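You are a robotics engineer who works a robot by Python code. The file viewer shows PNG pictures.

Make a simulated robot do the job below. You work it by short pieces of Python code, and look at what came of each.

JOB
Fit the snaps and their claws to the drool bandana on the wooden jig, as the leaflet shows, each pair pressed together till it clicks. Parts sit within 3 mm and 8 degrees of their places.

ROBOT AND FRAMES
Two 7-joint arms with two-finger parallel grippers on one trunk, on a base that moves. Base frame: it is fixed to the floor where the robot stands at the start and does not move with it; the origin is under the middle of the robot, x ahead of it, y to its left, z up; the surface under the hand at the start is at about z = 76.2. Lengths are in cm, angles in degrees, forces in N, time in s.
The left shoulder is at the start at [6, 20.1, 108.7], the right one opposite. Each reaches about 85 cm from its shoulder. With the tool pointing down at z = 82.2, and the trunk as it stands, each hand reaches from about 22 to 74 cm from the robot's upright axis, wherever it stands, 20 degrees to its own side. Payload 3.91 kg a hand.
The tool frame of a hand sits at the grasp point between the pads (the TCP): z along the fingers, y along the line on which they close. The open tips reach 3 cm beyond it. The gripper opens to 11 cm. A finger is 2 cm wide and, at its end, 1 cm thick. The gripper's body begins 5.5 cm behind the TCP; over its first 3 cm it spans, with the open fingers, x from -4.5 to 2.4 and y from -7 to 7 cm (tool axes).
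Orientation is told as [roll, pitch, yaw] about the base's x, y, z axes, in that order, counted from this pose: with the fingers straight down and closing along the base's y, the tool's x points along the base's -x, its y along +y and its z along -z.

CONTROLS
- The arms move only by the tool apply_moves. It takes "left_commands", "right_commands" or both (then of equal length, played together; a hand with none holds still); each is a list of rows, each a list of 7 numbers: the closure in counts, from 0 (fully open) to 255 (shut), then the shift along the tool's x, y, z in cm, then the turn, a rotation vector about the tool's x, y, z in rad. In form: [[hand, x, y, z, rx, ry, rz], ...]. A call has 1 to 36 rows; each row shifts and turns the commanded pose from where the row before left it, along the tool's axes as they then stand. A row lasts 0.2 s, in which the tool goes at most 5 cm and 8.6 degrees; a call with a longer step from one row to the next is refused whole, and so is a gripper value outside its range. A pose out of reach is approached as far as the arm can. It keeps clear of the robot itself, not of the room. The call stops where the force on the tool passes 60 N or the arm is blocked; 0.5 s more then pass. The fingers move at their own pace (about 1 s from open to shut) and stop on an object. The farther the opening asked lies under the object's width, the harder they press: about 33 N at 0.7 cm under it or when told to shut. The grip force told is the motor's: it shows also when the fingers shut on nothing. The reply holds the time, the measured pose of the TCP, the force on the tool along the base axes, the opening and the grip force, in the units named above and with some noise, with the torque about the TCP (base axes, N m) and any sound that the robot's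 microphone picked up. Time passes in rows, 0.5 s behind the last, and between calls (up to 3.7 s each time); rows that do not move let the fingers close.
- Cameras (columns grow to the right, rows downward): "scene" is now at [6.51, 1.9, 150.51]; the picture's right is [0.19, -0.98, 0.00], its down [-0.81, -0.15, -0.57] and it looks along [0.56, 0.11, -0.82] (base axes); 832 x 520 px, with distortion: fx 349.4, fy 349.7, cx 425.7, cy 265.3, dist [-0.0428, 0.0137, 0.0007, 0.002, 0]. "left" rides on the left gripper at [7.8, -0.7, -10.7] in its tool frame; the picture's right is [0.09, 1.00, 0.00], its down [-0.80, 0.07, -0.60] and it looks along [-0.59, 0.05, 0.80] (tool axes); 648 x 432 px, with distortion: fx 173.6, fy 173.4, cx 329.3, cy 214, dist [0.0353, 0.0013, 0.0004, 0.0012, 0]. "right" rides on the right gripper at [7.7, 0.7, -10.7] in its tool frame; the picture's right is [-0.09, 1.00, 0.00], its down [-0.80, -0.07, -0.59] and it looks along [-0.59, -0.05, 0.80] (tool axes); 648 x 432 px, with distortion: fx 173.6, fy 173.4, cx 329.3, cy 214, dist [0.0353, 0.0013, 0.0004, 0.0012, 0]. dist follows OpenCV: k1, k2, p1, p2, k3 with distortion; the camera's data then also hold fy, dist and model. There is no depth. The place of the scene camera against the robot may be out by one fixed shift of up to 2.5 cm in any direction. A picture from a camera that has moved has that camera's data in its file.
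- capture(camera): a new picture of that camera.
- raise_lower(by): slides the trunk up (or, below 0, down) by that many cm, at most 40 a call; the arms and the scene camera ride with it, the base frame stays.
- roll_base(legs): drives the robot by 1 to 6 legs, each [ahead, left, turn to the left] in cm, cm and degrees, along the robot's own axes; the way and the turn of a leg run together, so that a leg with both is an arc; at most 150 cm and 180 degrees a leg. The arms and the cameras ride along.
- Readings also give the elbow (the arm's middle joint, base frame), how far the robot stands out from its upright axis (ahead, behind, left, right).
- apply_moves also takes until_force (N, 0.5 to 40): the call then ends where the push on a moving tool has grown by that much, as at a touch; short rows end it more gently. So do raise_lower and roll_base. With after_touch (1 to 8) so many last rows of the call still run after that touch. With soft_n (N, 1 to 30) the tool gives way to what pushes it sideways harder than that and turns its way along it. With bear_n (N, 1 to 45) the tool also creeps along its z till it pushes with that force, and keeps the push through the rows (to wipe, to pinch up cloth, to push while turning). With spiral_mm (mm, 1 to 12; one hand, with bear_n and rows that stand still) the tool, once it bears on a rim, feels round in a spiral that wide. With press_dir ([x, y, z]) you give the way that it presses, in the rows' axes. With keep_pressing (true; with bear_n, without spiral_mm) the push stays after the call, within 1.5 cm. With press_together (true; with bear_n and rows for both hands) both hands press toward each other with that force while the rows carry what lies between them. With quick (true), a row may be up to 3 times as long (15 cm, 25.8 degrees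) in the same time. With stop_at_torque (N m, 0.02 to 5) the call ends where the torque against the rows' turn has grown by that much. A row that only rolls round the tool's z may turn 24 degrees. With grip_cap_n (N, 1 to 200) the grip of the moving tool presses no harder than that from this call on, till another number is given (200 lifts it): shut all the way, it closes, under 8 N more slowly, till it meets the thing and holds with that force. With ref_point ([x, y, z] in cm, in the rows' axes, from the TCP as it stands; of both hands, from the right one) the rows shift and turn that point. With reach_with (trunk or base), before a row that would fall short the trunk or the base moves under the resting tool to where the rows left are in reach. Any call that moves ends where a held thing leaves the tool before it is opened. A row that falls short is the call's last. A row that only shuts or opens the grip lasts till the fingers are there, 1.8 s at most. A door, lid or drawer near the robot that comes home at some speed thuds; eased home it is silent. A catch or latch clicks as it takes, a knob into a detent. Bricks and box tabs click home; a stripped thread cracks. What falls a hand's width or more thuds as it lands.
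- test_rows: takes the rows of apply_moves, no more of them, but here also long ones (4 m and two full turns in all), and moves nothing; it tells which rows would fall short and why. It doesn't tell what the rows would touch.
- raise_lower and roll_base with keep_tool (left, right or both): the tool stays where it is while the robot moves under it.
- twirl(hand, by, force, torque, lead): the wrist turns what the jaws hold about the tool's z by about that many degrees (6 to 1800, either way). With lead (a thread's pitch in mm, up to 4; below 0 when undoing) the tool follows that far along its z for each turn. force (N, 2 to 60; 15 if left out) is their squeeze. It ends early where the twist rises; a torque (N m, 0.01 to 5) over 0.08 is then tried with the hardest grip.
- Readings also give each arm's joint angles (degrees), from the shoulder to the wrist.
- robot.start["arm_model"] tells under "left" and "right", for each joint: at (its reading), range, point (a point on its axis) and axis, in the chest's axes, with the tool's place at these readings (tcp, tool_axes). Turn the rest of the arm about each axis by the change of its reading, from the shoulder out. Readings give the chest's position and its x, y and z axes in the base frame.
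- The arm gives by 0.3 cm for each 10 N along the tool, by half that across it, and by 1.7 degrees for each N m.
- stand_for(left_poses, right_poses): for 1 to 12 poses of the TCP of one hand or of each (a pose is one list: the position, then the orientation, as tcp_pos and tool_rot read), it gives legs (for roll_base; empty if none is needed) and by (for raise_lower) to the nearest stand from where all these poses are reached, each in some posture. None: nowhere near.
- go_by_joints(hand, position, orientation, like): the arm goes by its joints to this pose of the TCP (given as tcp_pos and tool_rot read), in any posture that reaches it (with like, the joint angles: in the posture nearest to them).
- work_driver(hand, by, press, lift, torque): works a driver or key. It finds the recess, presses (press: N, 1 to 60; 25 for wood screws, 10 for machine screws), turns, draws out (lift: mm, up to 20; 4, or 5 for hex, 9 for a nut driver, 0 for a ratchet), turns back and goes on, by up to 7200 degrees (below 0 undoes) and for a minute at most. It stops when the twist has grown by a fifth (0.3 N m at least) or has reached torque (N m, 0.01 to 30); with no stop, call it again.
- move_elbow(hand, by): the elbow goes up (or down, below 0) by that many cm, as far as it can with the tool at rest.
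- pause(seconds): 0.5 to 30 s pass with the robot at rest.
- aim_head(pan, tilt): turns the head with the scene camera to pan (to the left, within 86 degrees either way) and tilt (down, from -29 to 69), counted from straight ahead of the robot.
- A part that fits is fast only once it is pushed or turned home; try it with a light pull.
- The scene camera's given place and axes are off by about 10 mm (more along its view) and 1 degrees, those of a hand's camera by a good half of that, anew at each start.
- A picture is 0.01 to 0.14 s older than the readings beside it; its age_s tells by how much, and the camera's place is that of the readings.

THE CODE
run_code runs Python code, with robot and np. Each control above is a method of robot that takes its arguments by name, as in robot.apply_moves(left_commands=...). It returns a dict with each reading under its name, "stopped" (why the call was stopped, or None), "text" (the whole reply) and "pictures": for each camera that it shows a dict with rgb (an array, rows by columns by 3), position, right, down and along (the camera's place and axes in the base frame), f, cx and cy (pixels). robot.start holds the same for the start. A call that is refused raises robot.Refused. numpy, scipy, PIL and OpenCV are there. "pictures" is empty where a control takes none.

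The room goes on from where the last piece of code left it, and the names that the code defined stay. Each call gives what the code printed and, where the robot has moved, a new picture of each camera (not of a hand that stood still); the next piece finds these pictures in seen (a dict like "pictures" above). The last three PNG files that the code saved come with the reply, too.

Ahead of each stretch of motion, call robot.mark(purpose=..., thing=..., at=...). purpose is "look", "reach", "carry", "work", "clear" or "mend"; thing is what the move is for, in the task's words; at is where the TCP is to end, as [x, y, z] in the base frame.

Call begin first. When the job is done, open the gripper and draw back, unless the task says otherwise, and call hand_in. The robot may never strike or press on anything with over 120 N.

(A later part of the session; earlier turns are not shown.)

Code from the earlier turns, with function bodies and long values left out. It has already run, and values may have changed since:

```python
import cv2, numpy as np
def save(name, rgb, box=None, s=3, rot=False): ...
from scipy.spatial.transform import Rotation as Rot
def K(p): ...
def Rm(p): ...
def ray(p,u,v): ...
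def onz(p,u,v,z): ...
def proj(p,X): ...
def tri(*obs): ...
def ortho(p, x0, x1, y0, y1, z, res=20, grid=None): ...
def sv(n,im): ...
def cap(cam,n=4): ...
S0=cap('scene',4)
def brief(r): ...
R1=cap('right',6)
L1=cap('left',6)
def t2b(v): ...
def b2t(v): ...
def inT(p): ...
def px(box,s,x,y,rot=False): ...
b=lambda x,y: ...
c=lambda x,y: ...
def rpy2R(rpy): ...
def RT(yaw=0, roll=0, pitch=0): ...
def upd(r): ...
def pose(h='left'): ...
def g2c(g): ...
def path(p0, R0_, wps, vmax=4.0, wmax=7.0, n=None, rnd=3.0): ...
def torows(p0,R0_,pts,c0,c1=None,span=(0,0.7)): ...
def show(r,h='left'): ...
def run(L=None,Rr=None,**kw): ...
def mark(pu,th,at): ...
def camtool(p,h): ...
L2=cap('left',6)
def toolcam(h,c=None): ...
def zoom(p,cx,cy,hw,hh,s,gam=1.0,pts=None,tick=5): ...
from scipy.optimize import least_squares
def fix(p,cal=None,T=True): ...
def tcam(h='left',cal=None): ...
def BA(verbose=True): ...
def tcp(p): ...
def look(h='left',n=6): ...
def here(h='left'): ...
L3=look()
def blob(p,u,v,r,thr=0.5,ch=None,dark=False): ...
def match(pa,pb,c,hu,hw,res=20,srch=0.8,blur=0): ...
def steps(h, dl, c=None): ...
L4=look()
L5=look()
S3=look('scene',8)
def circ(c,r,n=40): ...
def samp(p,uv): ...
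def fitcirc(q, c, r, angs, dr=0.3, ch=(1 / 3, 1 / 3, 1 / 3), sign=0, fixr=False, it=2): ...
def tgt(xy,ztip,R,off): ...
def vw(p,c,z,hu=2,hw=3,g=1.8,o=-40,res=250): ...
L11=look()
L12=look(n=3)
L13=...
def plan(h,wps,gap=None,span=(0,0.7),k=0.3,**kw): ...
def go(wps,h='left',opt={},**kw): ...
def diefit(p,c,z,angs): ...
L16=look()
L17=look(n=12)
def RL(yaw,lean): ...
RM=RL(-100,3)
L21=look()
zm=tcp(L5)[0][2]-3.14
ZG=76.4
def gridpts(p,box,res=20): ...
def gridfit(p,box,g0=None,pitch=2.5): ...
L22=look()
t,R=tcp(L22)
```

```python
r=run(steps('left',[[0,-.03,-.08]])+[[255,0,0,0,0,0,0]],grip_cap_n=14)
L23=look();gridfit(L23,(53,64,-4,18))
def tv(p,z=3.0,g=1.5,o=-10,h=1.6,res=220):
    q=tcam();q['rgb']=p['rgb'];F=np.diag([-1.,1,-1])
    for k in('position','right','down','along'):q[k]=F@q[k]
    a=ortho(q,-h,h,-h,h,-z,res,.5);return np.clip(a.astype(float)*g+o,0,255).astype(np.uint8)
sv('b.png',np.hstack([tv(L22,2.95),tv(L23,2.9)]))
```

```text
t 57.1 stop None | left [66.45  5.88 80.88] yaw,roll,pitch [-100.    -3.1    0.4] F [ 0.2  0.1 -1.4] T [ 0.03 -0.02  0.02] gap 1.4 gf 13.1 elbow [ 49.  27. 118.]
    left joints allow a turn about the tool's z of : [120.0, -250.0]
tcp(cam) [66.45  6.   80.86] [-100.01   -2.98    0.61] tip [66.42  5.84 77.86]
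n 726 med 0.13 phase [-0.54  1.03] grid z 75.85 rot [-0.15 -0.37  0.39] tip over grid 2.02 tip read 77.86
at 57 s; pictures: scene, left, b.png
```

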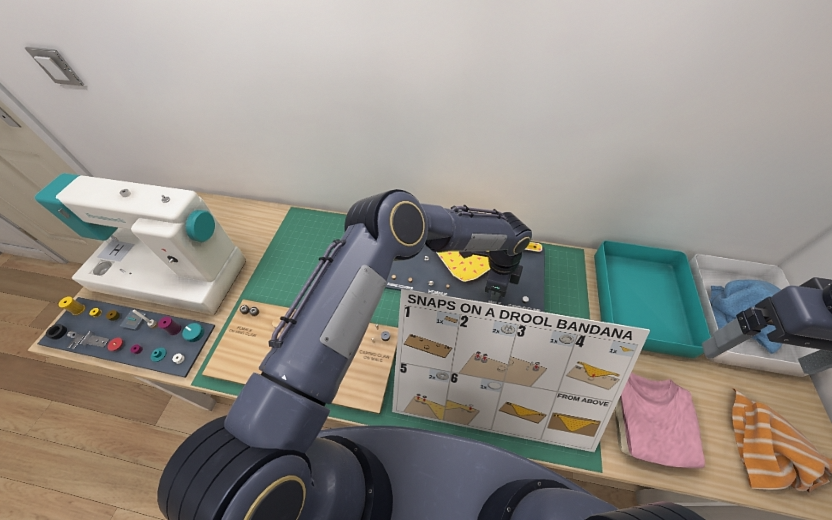

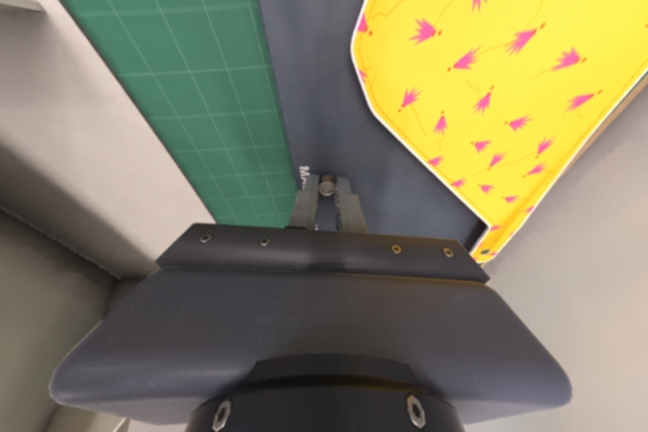

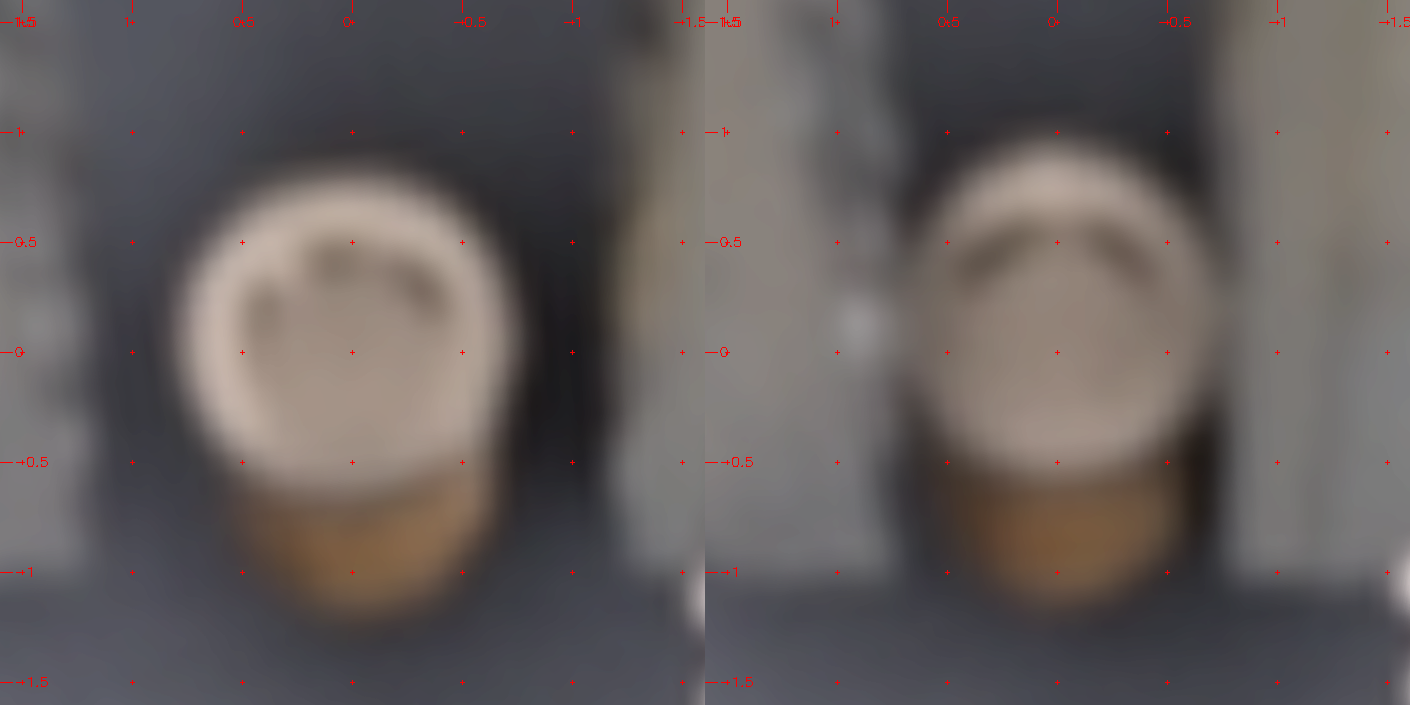

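```python
offM=np.array([-.11,-.02,2.81])
T_=tgt([50.15,31.6],81.0,RM,offM)
mark('carry','male snap',tgt([50.15,30.7],78.6,RM,offM))
p,_=here()
rows0=steps('left',[[0,0,.25],[0,0,.6]])
p0,R0_=here();p0=p0+[0,0,.85]
rows=rows0+torows(p0,RM,path(p0,RM,[(p0+[0,0,4.5],RM),([64,32,86],RM),([54,35,85.5],RM),(T_,RM)],vmax=3.2,rnd=5),255)
print(robot.test_rows(left_commands=rows)['text'])
r=run(rows)
L24=look();S6=look('scene');gridfit(L24,(53,64,26,42))
sv('b.png',np.hstack([tv(L23,2.81),tv(L24,2.81)]))
sv('a.png',vw(L24,[50.2,31.5],78.46,2.8,3.5,g=1.3,o=-10,res=200))
sv('c.png',zoom(S6,380,290,80,60,8,tick=10))
```

```text
every row is in reach
t 61.9 stop None | left [50.16 31.73 83.92] yaw,roll,pitch [-100.    -3.1    0.4] F [ 0.5 -0.2 -0.1] T [ 0.02 -0.01  0.01] gap 1.4 gf 12.7 elbow [ 43.  45. 133.]
    left joints allow a turn about the tool's z of : [130.0, -330.0]
tcp(cam) [50.18 31.73 83.92] [-100.01   -2.91    0.58] tip [50.15 31.58 80.92]
n 916 med 0.26 phase [-0.44  1.01] grid z 75.87 rot [-0.26  0.14  0.27] tip over grid 5.09 tip read 80.92
at 62 s; pictures: scene, left, b.png, a.png, c.png
```

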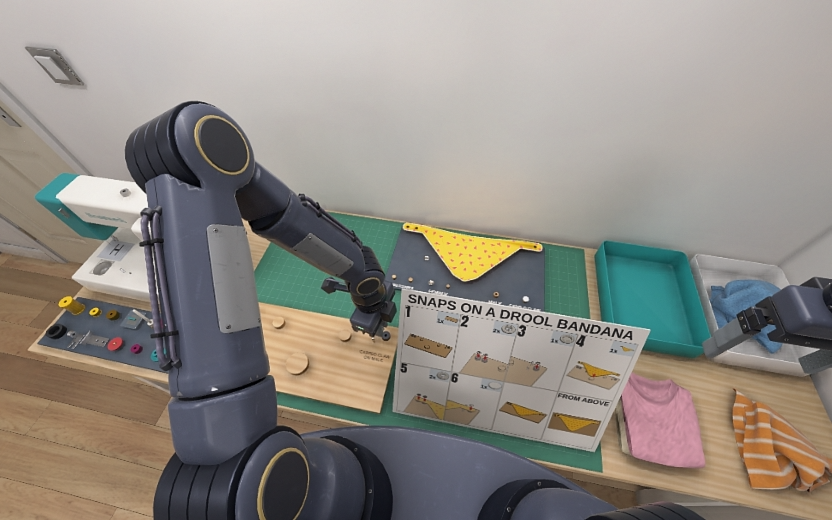

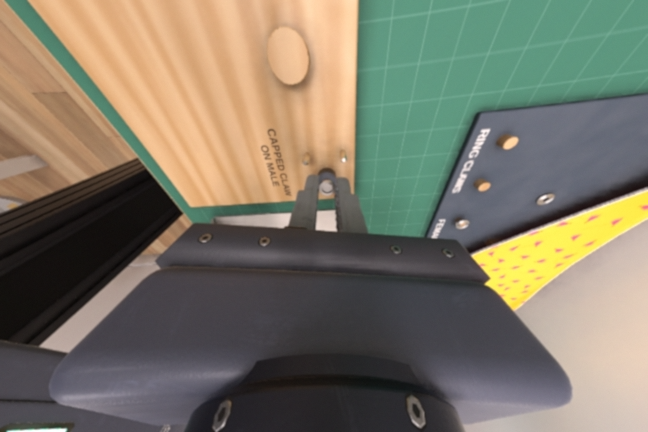

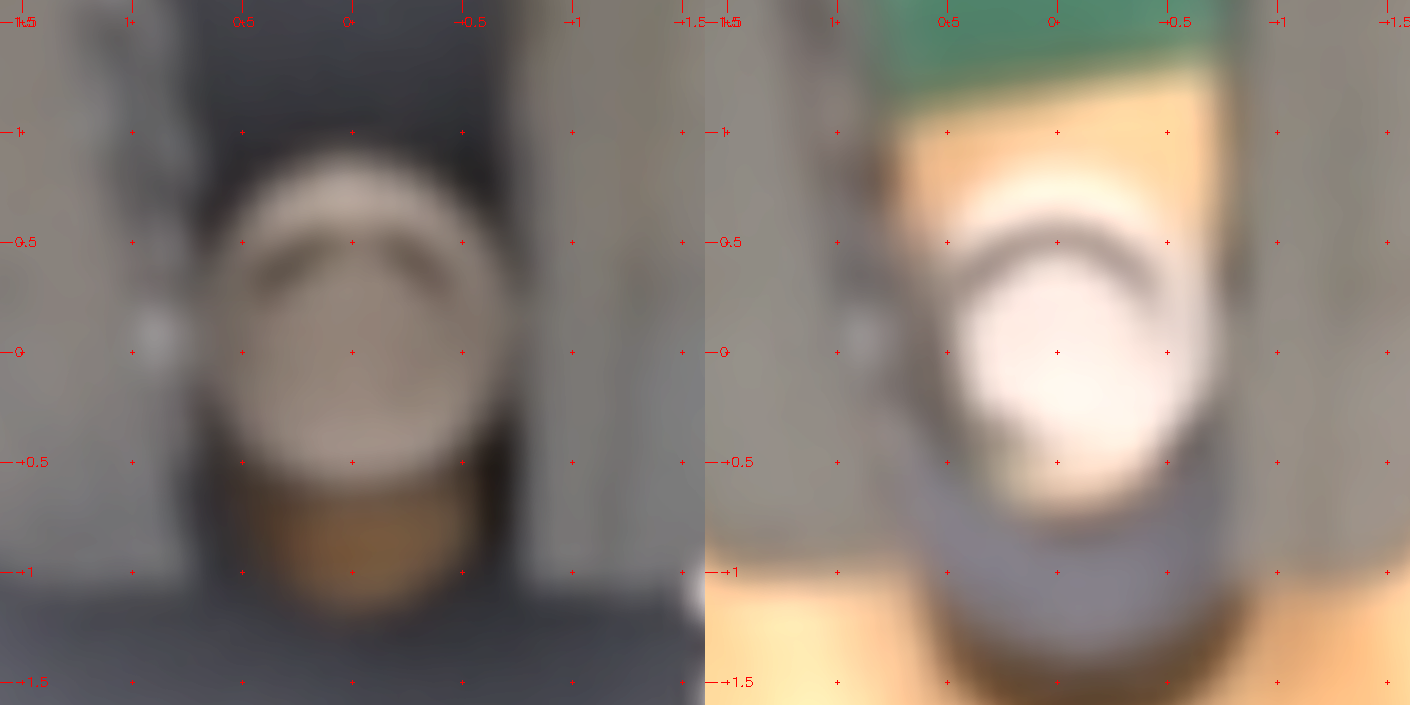

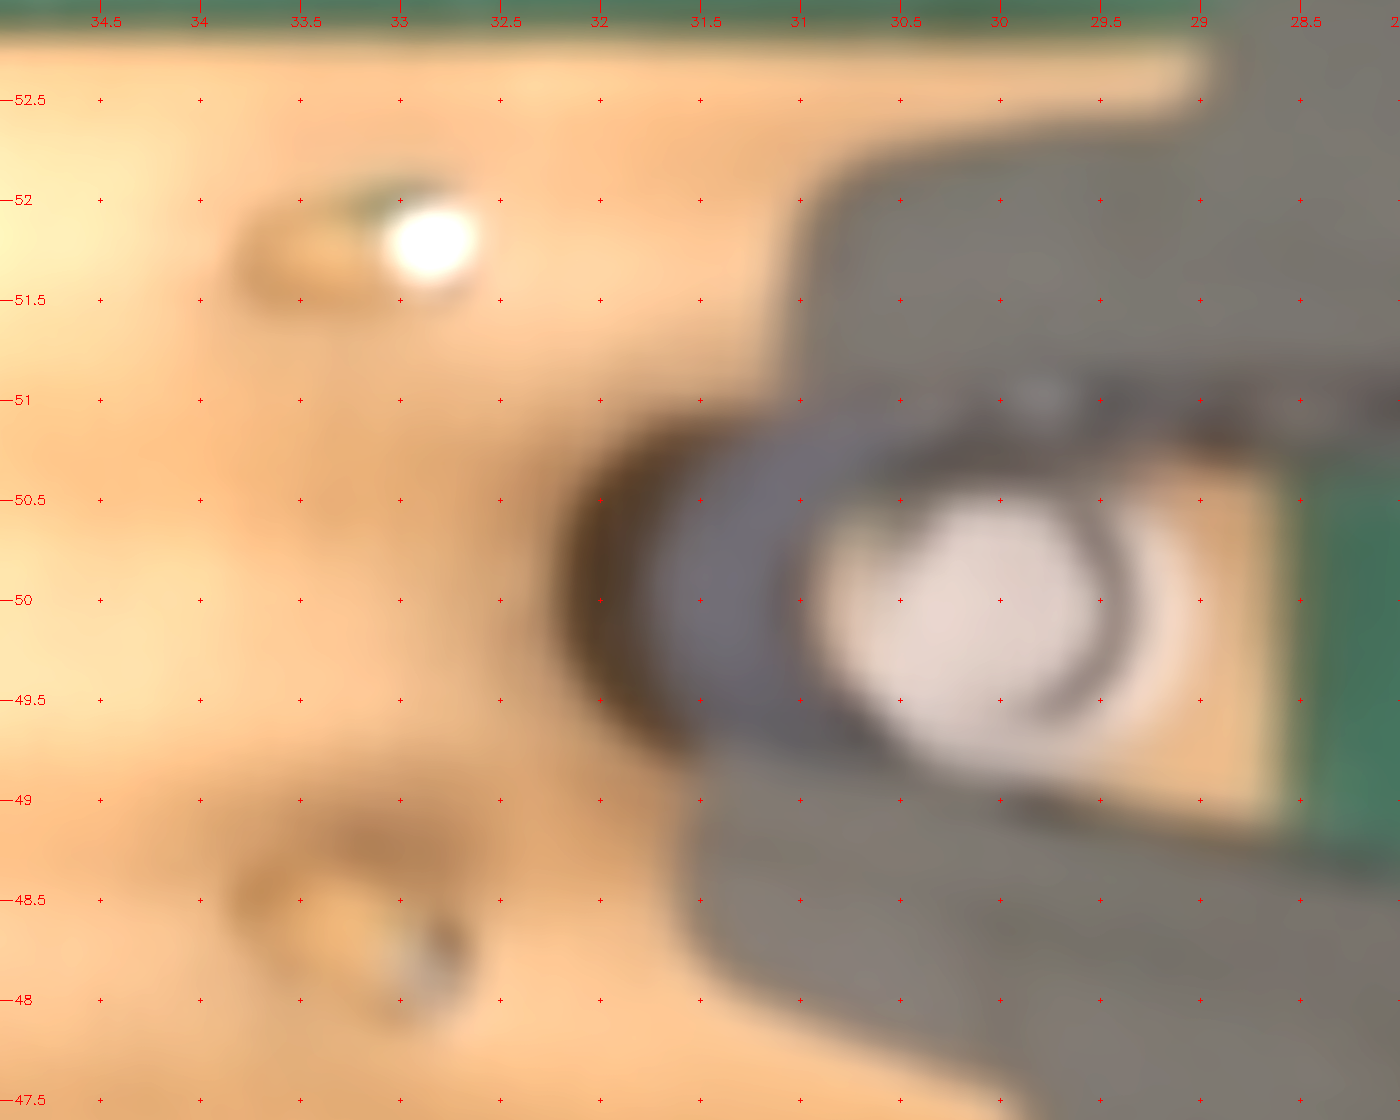

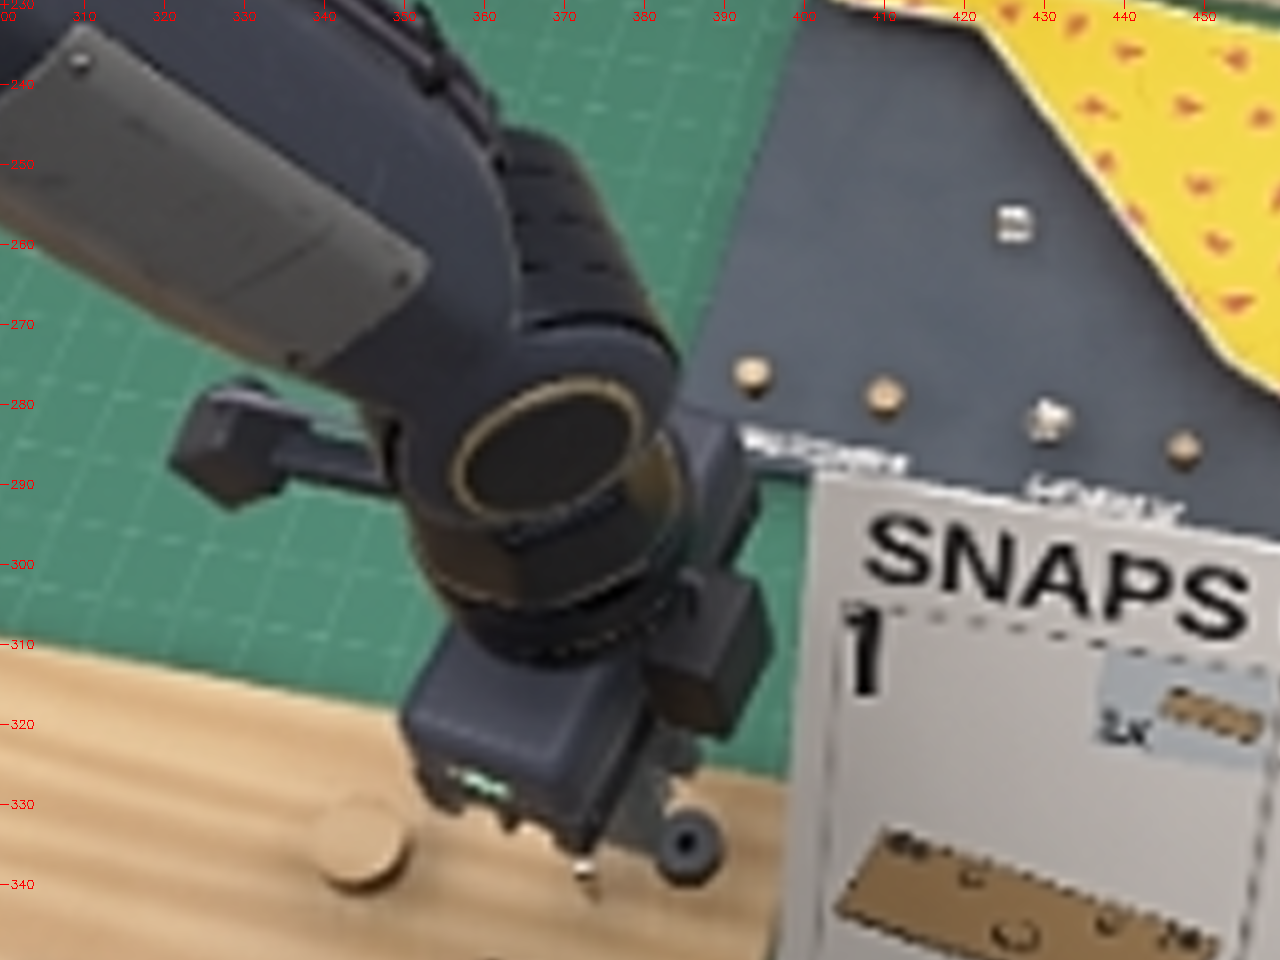

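```python
def d3(p,z=78.42):
    a=fitcirc(fix(p),[50.03,30.8,z-.92],1.02,np.arange(45,130,7),sign=1,fixr=True,dr=.18);t,R=tcp(p);print('die3 base',a,'held',(t+R@offM).round(2));return a[0]
d3(L24)
for uv in [(182,212),(100,287),(38,343),(137,160),(0,231)]:
    o,d=ray(fix(L24),*uv);print(uv,o.round(1),'du/dw',(d[0]/d[1]).round(3),[ (w,round(o[0]+(w-o[1])*d[0]/d[1],1)) for w in (2,6,10,18,22)])
r=run(steps('left',[[-.03,-.2,-.2],[-.04,-.32,-.45],[-.01,-.17,-.55],[0,0,-.3]]))
L25=look();gridfit(L25,(53,64,26,42));d3(L25)
sv('a.png',vw(L25,[50.2,31.5],78.42,2.8,3.5,g=1.3,o=-10,res=200))
```

```text
die3 base (array([50.002, 30.773, 77.5  ]), 1.02, np.float64(0.007)) held [50.11 31.49 81.12]
(182, 212) [51.  39.3 94.4] du/dw 1.586 [(2, np.float64(-8.2)), (6, np.float64(-1.8)), (10, np.float64(4.5)), (18, np.float64(17.2)), (22, np.float64(23.6))]
(100, 287) [51.  39.3 94.4] du/dw 1.579 [(2, np.float64(-7.9)), (6, np.float64(-1.6)), (10, np.float64(4.7)), (18, np.float64(17.4)), (22, np.float64(23.7))]
(38, 343) [51.  39.3 94.4] du/dw 1.569 [(2, np.float64(-7.5)), (6, np.float64(-1.3)), (10, np.float64(5.0)), (18, np.float64(17.6)), (22, np.float64(23.9))]
(137, 160) [51.  39.3 94.4] du/dw 3.503 [(2, np.float64(-79.6)), (6, np.float64(-65.6)), (10, np.float64(-51.6)), (18, np.float64(-23.6)), (22, np.float64(-9.6))]
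(0, 231) [51.  39.3 94.4] du/dw 3.155 [(2, np.float64(-66.6)), (6, np.float64(-54.0)), (10, np.float64(-41.4)), (18, np.float64(-16.2)), (22, np.float64(-3.6))]
t 63.1 stop None | left [50.13 31.06 82.41] yaw,roll,pitch [-100.    -3.1    0.4] F [0.5 0.5 0.4] T [-0.03  0.01 -0.03] gap 1.4 gf 12.3 elbow [ 44.  43. 131.]
    left joints allow a turn about the tool's z of : [140.0, -330.0]
tcp(cam) [50.05 31.11 82.34] [-99.99  -2.92   0.59] tip [50.02 30.96 79.34]
n 889 med 0.22 phase [-0.45  0.93] grid z 75.76 rot [-0.2   0.13  0.27] tip over grid 3.61 tip read 79.34
die3 base (array([49.983, 30.871, 77.5  ]), 1.02, np.float64(0.008)) held [49.99 30.86 79.54]
at 63 s; pictures: scene, left, a.png
```

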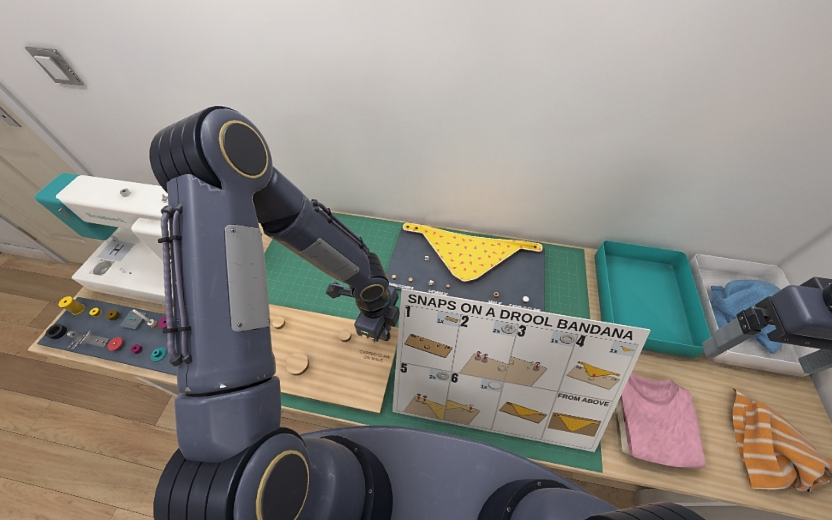

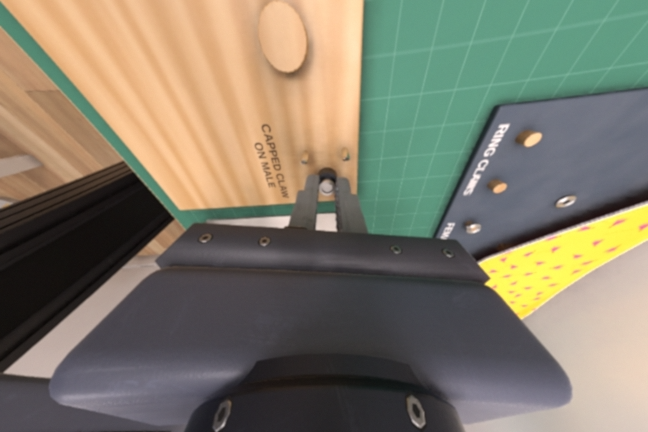

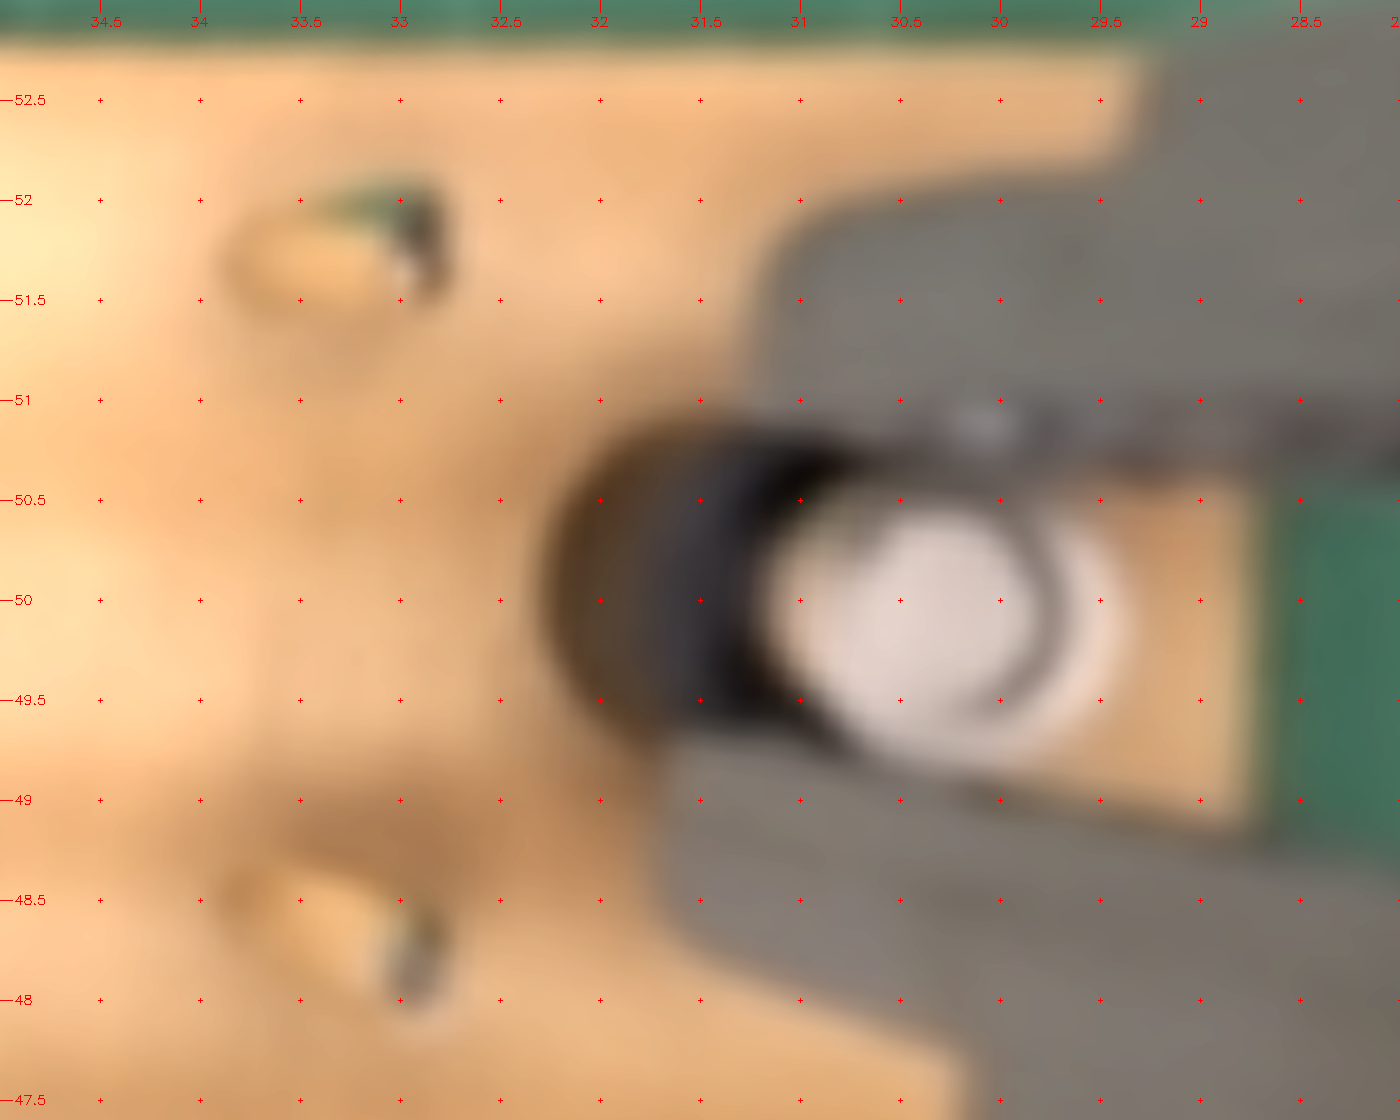

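```python
r=run(steps('left',[[0,-.06,-.12]]+[[0,0,-.07]]*16),until_force=2)
L26=look();x=gridfit(L26,(53,64,26,42));zg=fix(L26)['position'][2]-x[2];d3(L26,zg+2.52)
sv('a.png',vw(L26,[50.0,31.2],zg+2.52,2,3,g=1.3,o=-10))
for uv in [(0,338),(60,350)]:
    o,d=ray(fix(L24),*uv);print([(o+d*(u-o[0])/d[0]).round(1) for u in (26,15,5,0)])
```

```text
t 66.4 stop stopped in row 14 (left hand): the force on the tool changed by as much as was asked; the commanded pose now lies on the row's line, as far along as the tool got | left [50.08 30.88 81.44] yaw,roll,pitch [-100.    -3.1    0.5] F [ 0.1 -0.7  0.8] T [-0.    0.02 -0.02] gap 1.4 gf 13.2 elbow [ 45.  43. 131.]
    left joints allow a turn about the tool's z of : [140.0, -330.0]
    stopped in row 14 (left hand) : the force on the tool changed by as much as was asked; the commanded pose now lies on the row's line, as far along as the tool got
tcp(cam) [50.11 30.92 81.57] [-100.03   -2.95    0.63] tip [50.08 30.77 78.58]
n 853 med 0.21 phase [-0.5   0.97] grid z 75.85 rot [-0.11  0.12  0.32] tip over grid 2.74 tip read 78.58
die3 base (array([50.043, 30.744, 77.449]), 1.02, np.float64(0.008)) held [50.04 30.67 78.77]
[array([26. , 25.4, 89.1]), array([15. , 19.4, 86.7]), array([ 5. , 13.8, 84.6]), array([ 0. , 11. , 83.5])]
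[array([26. , 21.6, 89. ]), array([15. , 13.9, 86.6]), array([ 5. ,  6.8, 84.5]), array([ 0. ,  3.3, 83.4])]
at 66 s; pictures: scene, left, a.png
```

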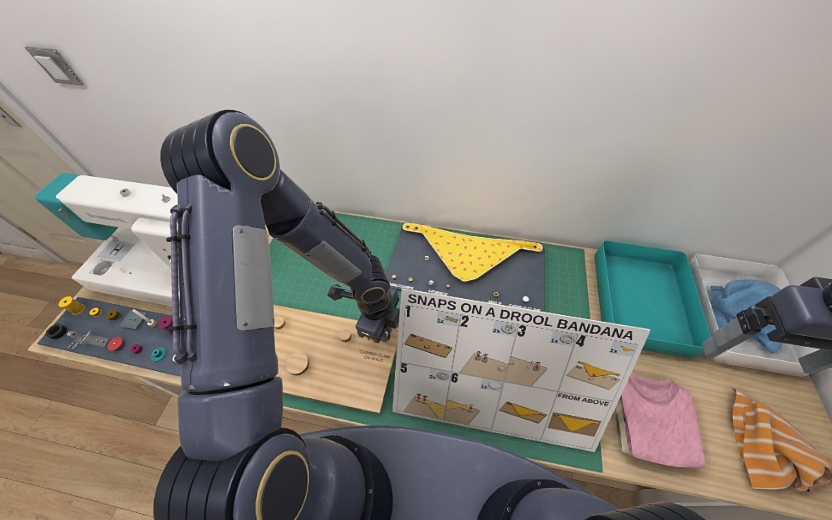

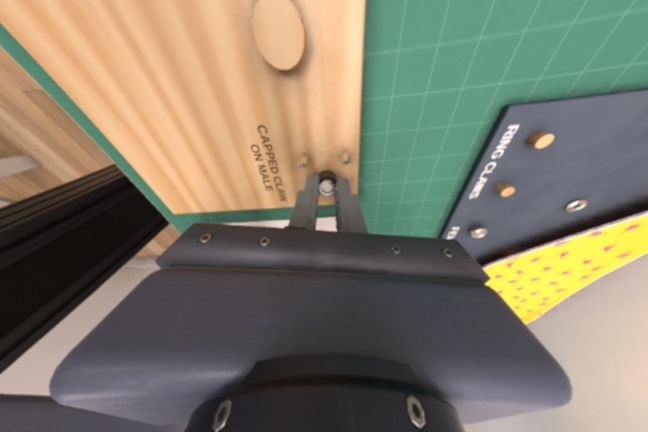

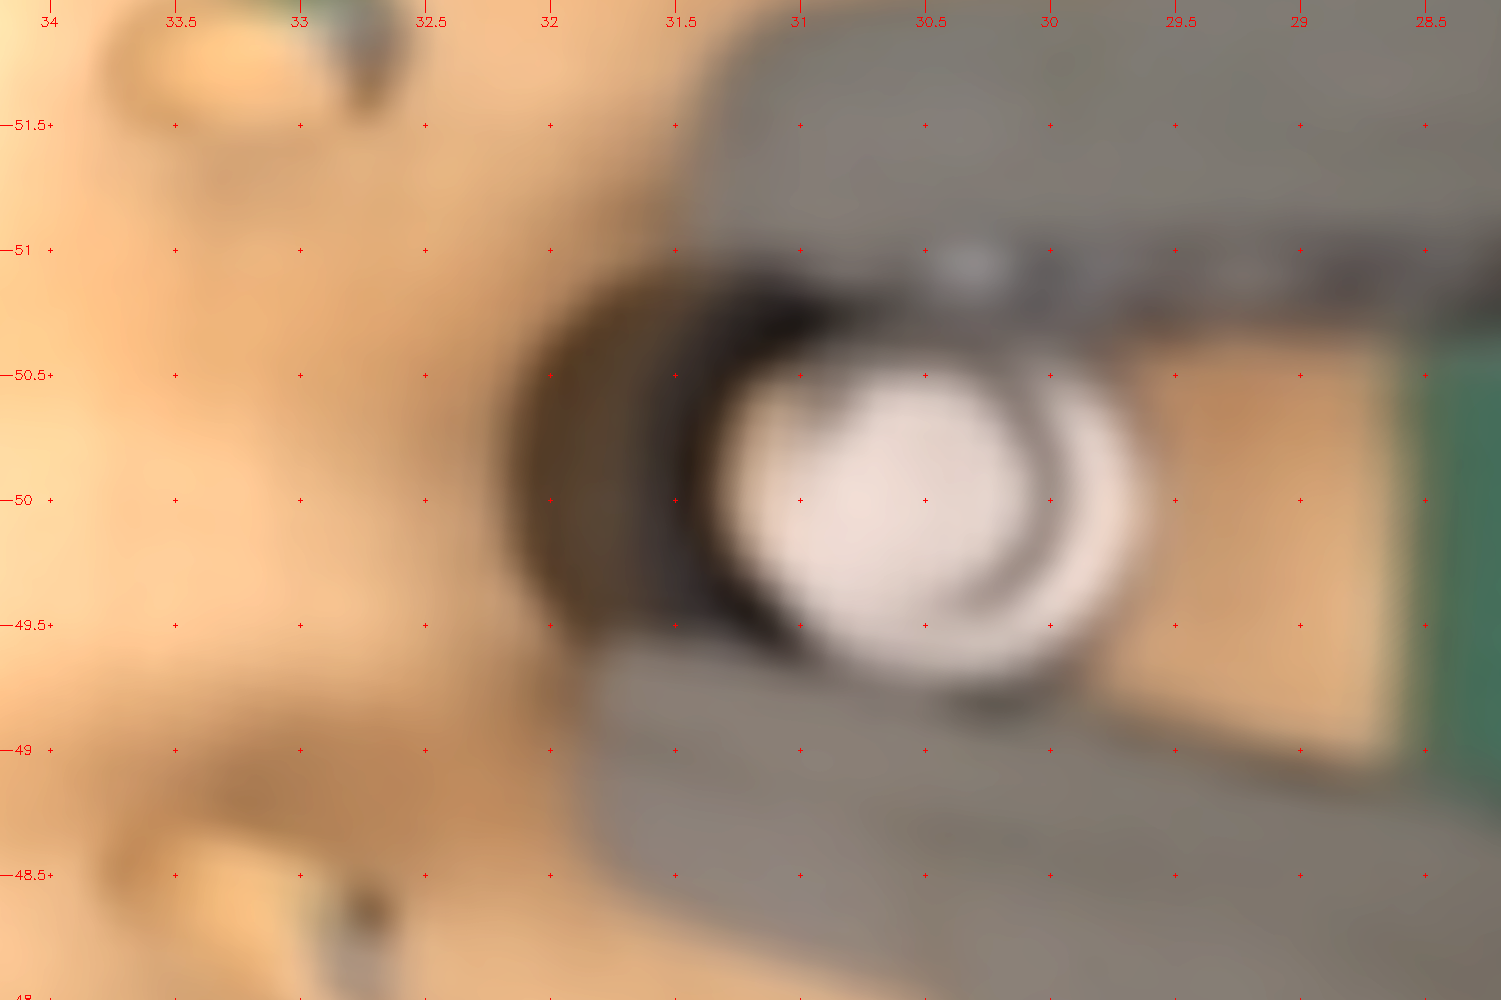

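```python
mark('clear','male snap',[50.1,30.9,81.5])
r=run([[g2c(2.3),0,0,0,0,0,0]])
L27=look(n=10);x=gridfit(L27,(53,64,26,42));zg=fix(L27)['position'][2]-x[2]
print(diefit(L27,[50.04,30.7],zg+2.55,np.arange(0,360,10)))
sv('a.png',vw(L27,[50.0,31.2],zg+2.55,2,3,g=1.3,o=-10))
S7=look('scene',10);sv('b.png',zoom(S7,385,333,14,12,28))
```

```text
t 67.4 stop None | left [50.03 30.89 81.42] yaw,roll,pitch [-100.    -3.1    0.5] F [ 0.6 -0.4 -0.3] T [ 0.02 -0.02  0.02] gap 2.29 gf 0.1 elbow [ 45.  43. 131.]
    left_mean force : [-0.41, 0.08, 0.56]
    right_mean force : [-0.12, -0.13, 0.0]
    left joints allow a turn about the tool's z of : [140.0, -330.0]
tcp(cam) [50.07 30.94 81.55] [-100.02   -2.92    0.69] tip [50.03 30.79 78.55]
n 854 med 0.22 phase [-0.49  1.01] grid z 75.88 rot [-0.12  0.12  0.3 ] tip over grid 2.69 tip read 78.55
(array([50.013, 30.662, 78.433]), np.float64(1.043), np.float64(0.025))
at 67 s; pictures: scene, left, a.png, b.png
```

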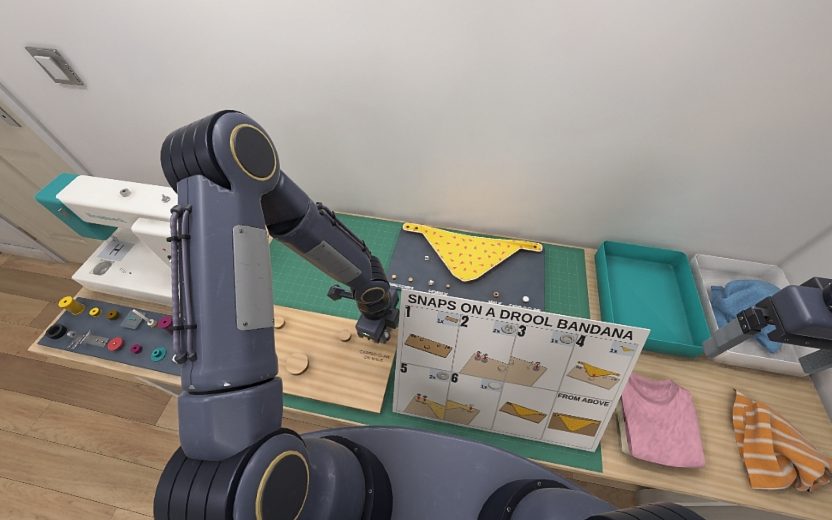

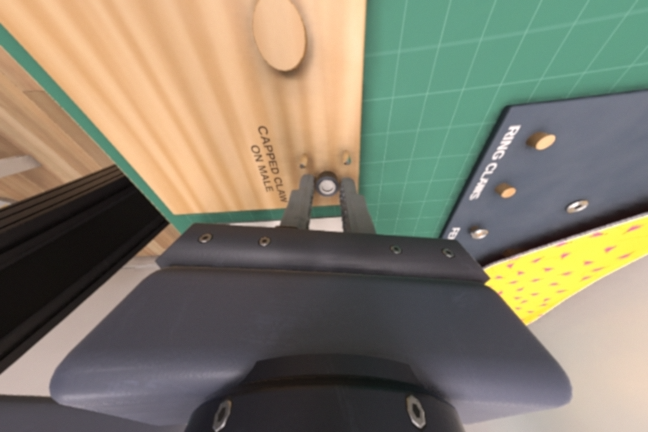

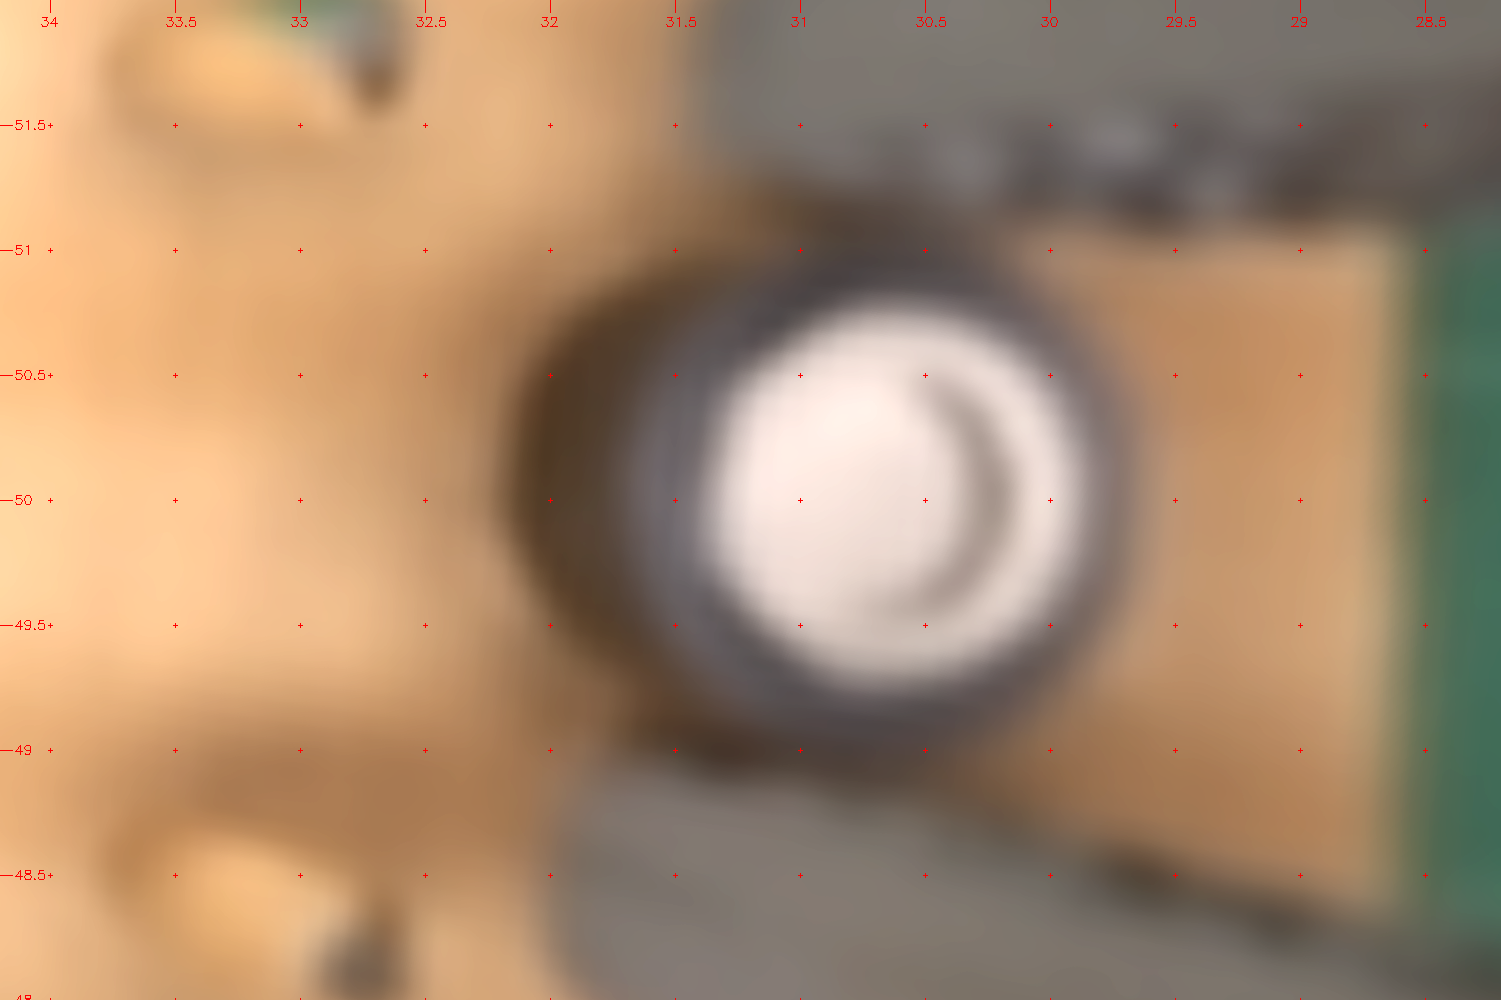

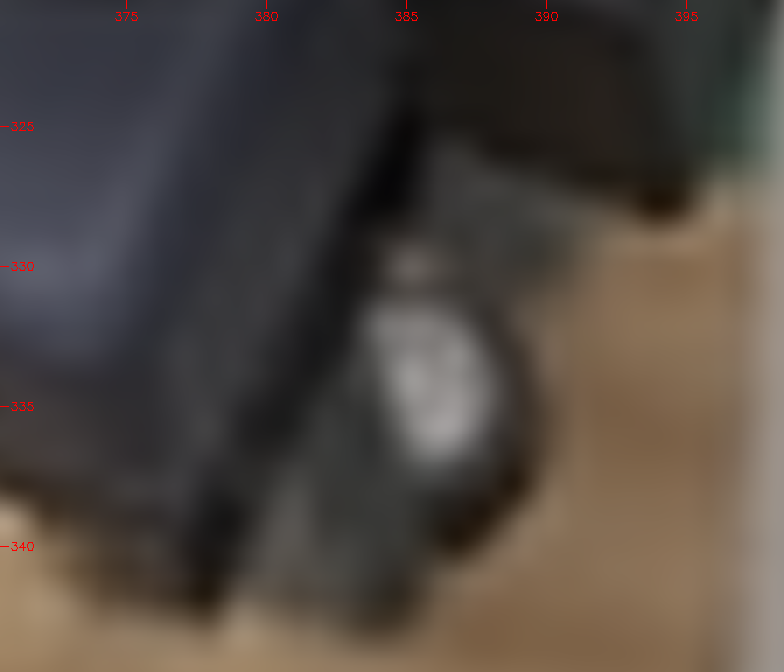

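```python
q=fix(S0)
foot=onz(q,212,349,0);print('foot',foot)
for uv in [(203,332),(213,322),(215,316)]:
    o,d=ray(q,*uv);print(uv,(o+d*(foot[1]-o[1])/d[1]).round(1))
for z in (10,15,20,25,30):print(z,onz(q,380,372,z).round(1),onz(q,300,347,z).round(1),onz(q,625,454,z).round(1))
sv('a.png',zoom(S0,290,345,130,60,6,tick=10))
for c_ in ([71.8,14.6,78.4],[74,15.7,78.4],[74,13.3,78.4],[76.5,19.4,78.4],[79.5,15.4,78.4],[79.5,20.3,78.4]):
    ob=[(fix(L12),)+tuple(proj(fix(L12),c_)[0])]
    for p in (S3,R1,L27):
        if p is L27 and c_[0]<76:continue
        uv,qq,d=match(L12,p,c_,1,1,blur=3,srch=.6)
        if qq>.75:ob.append((fix(p),)+uv)
    print(len(ob),tri(*ob))
sv('b.png',np.vstack([ortho(fix(p),79,88,22,37,78.4,70,1) for p in (S3,R1)]))
sv('c.png',ortho(fix(L22),70,88,-6,18,78.4,60,1))
```

```text
foot [ 34.04656042 112.39045456   0.        ]
(203, 332) [ 37.3 112.4  11.7]
(213, 322) [ 43.1 112.4  10.1]
(215, 316) [ 45.6 112.4  11.3]
10 [45.2 33.1 10. ] [44.8 69.3 10. ] [ 43.4 -61.5  10. ]
15 [43.9 32.  15. ] [43.5 66.9 15. ] [ 42.2 -59.3  15. ]
20 [42.6 30.9 20. ] [42.2 64.5 20. ] [ 40.9 -57.   20. ]
25 [41.3 29.8 25. ] [40.9 62.1 25. ] [ 39.7 -54.7  25. ]
30 [40.  28.7 30. ] [39.6 59.7 30. ] [ 38.4 -52.5  30. ]
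1 (array([77.3998417 , 16.29147945, 64.14864261]), [0.0])
1 (array([75.59212689, 16.2787506 , 75.60747513]), [0.0])
3 (array([73.99947429, 13.35856215, 78.42793074]), [0.06, 0.03, 0.06])
4 (array([76.39443116, 19.45487295, 78.42585322]), [0.11, 0.05, 0.08, 0.03])
4 (array([79.36879523, 15.43366624, 78.45083644]), [0.08, 0.06, 0.03, 0.01])
4 (array([79.29601718, 20.32285814, 78.46471782]), [0.13, 0.06, 0.1, 0.03])
at 67 s; pictures: a.png, b.png, c.png
```

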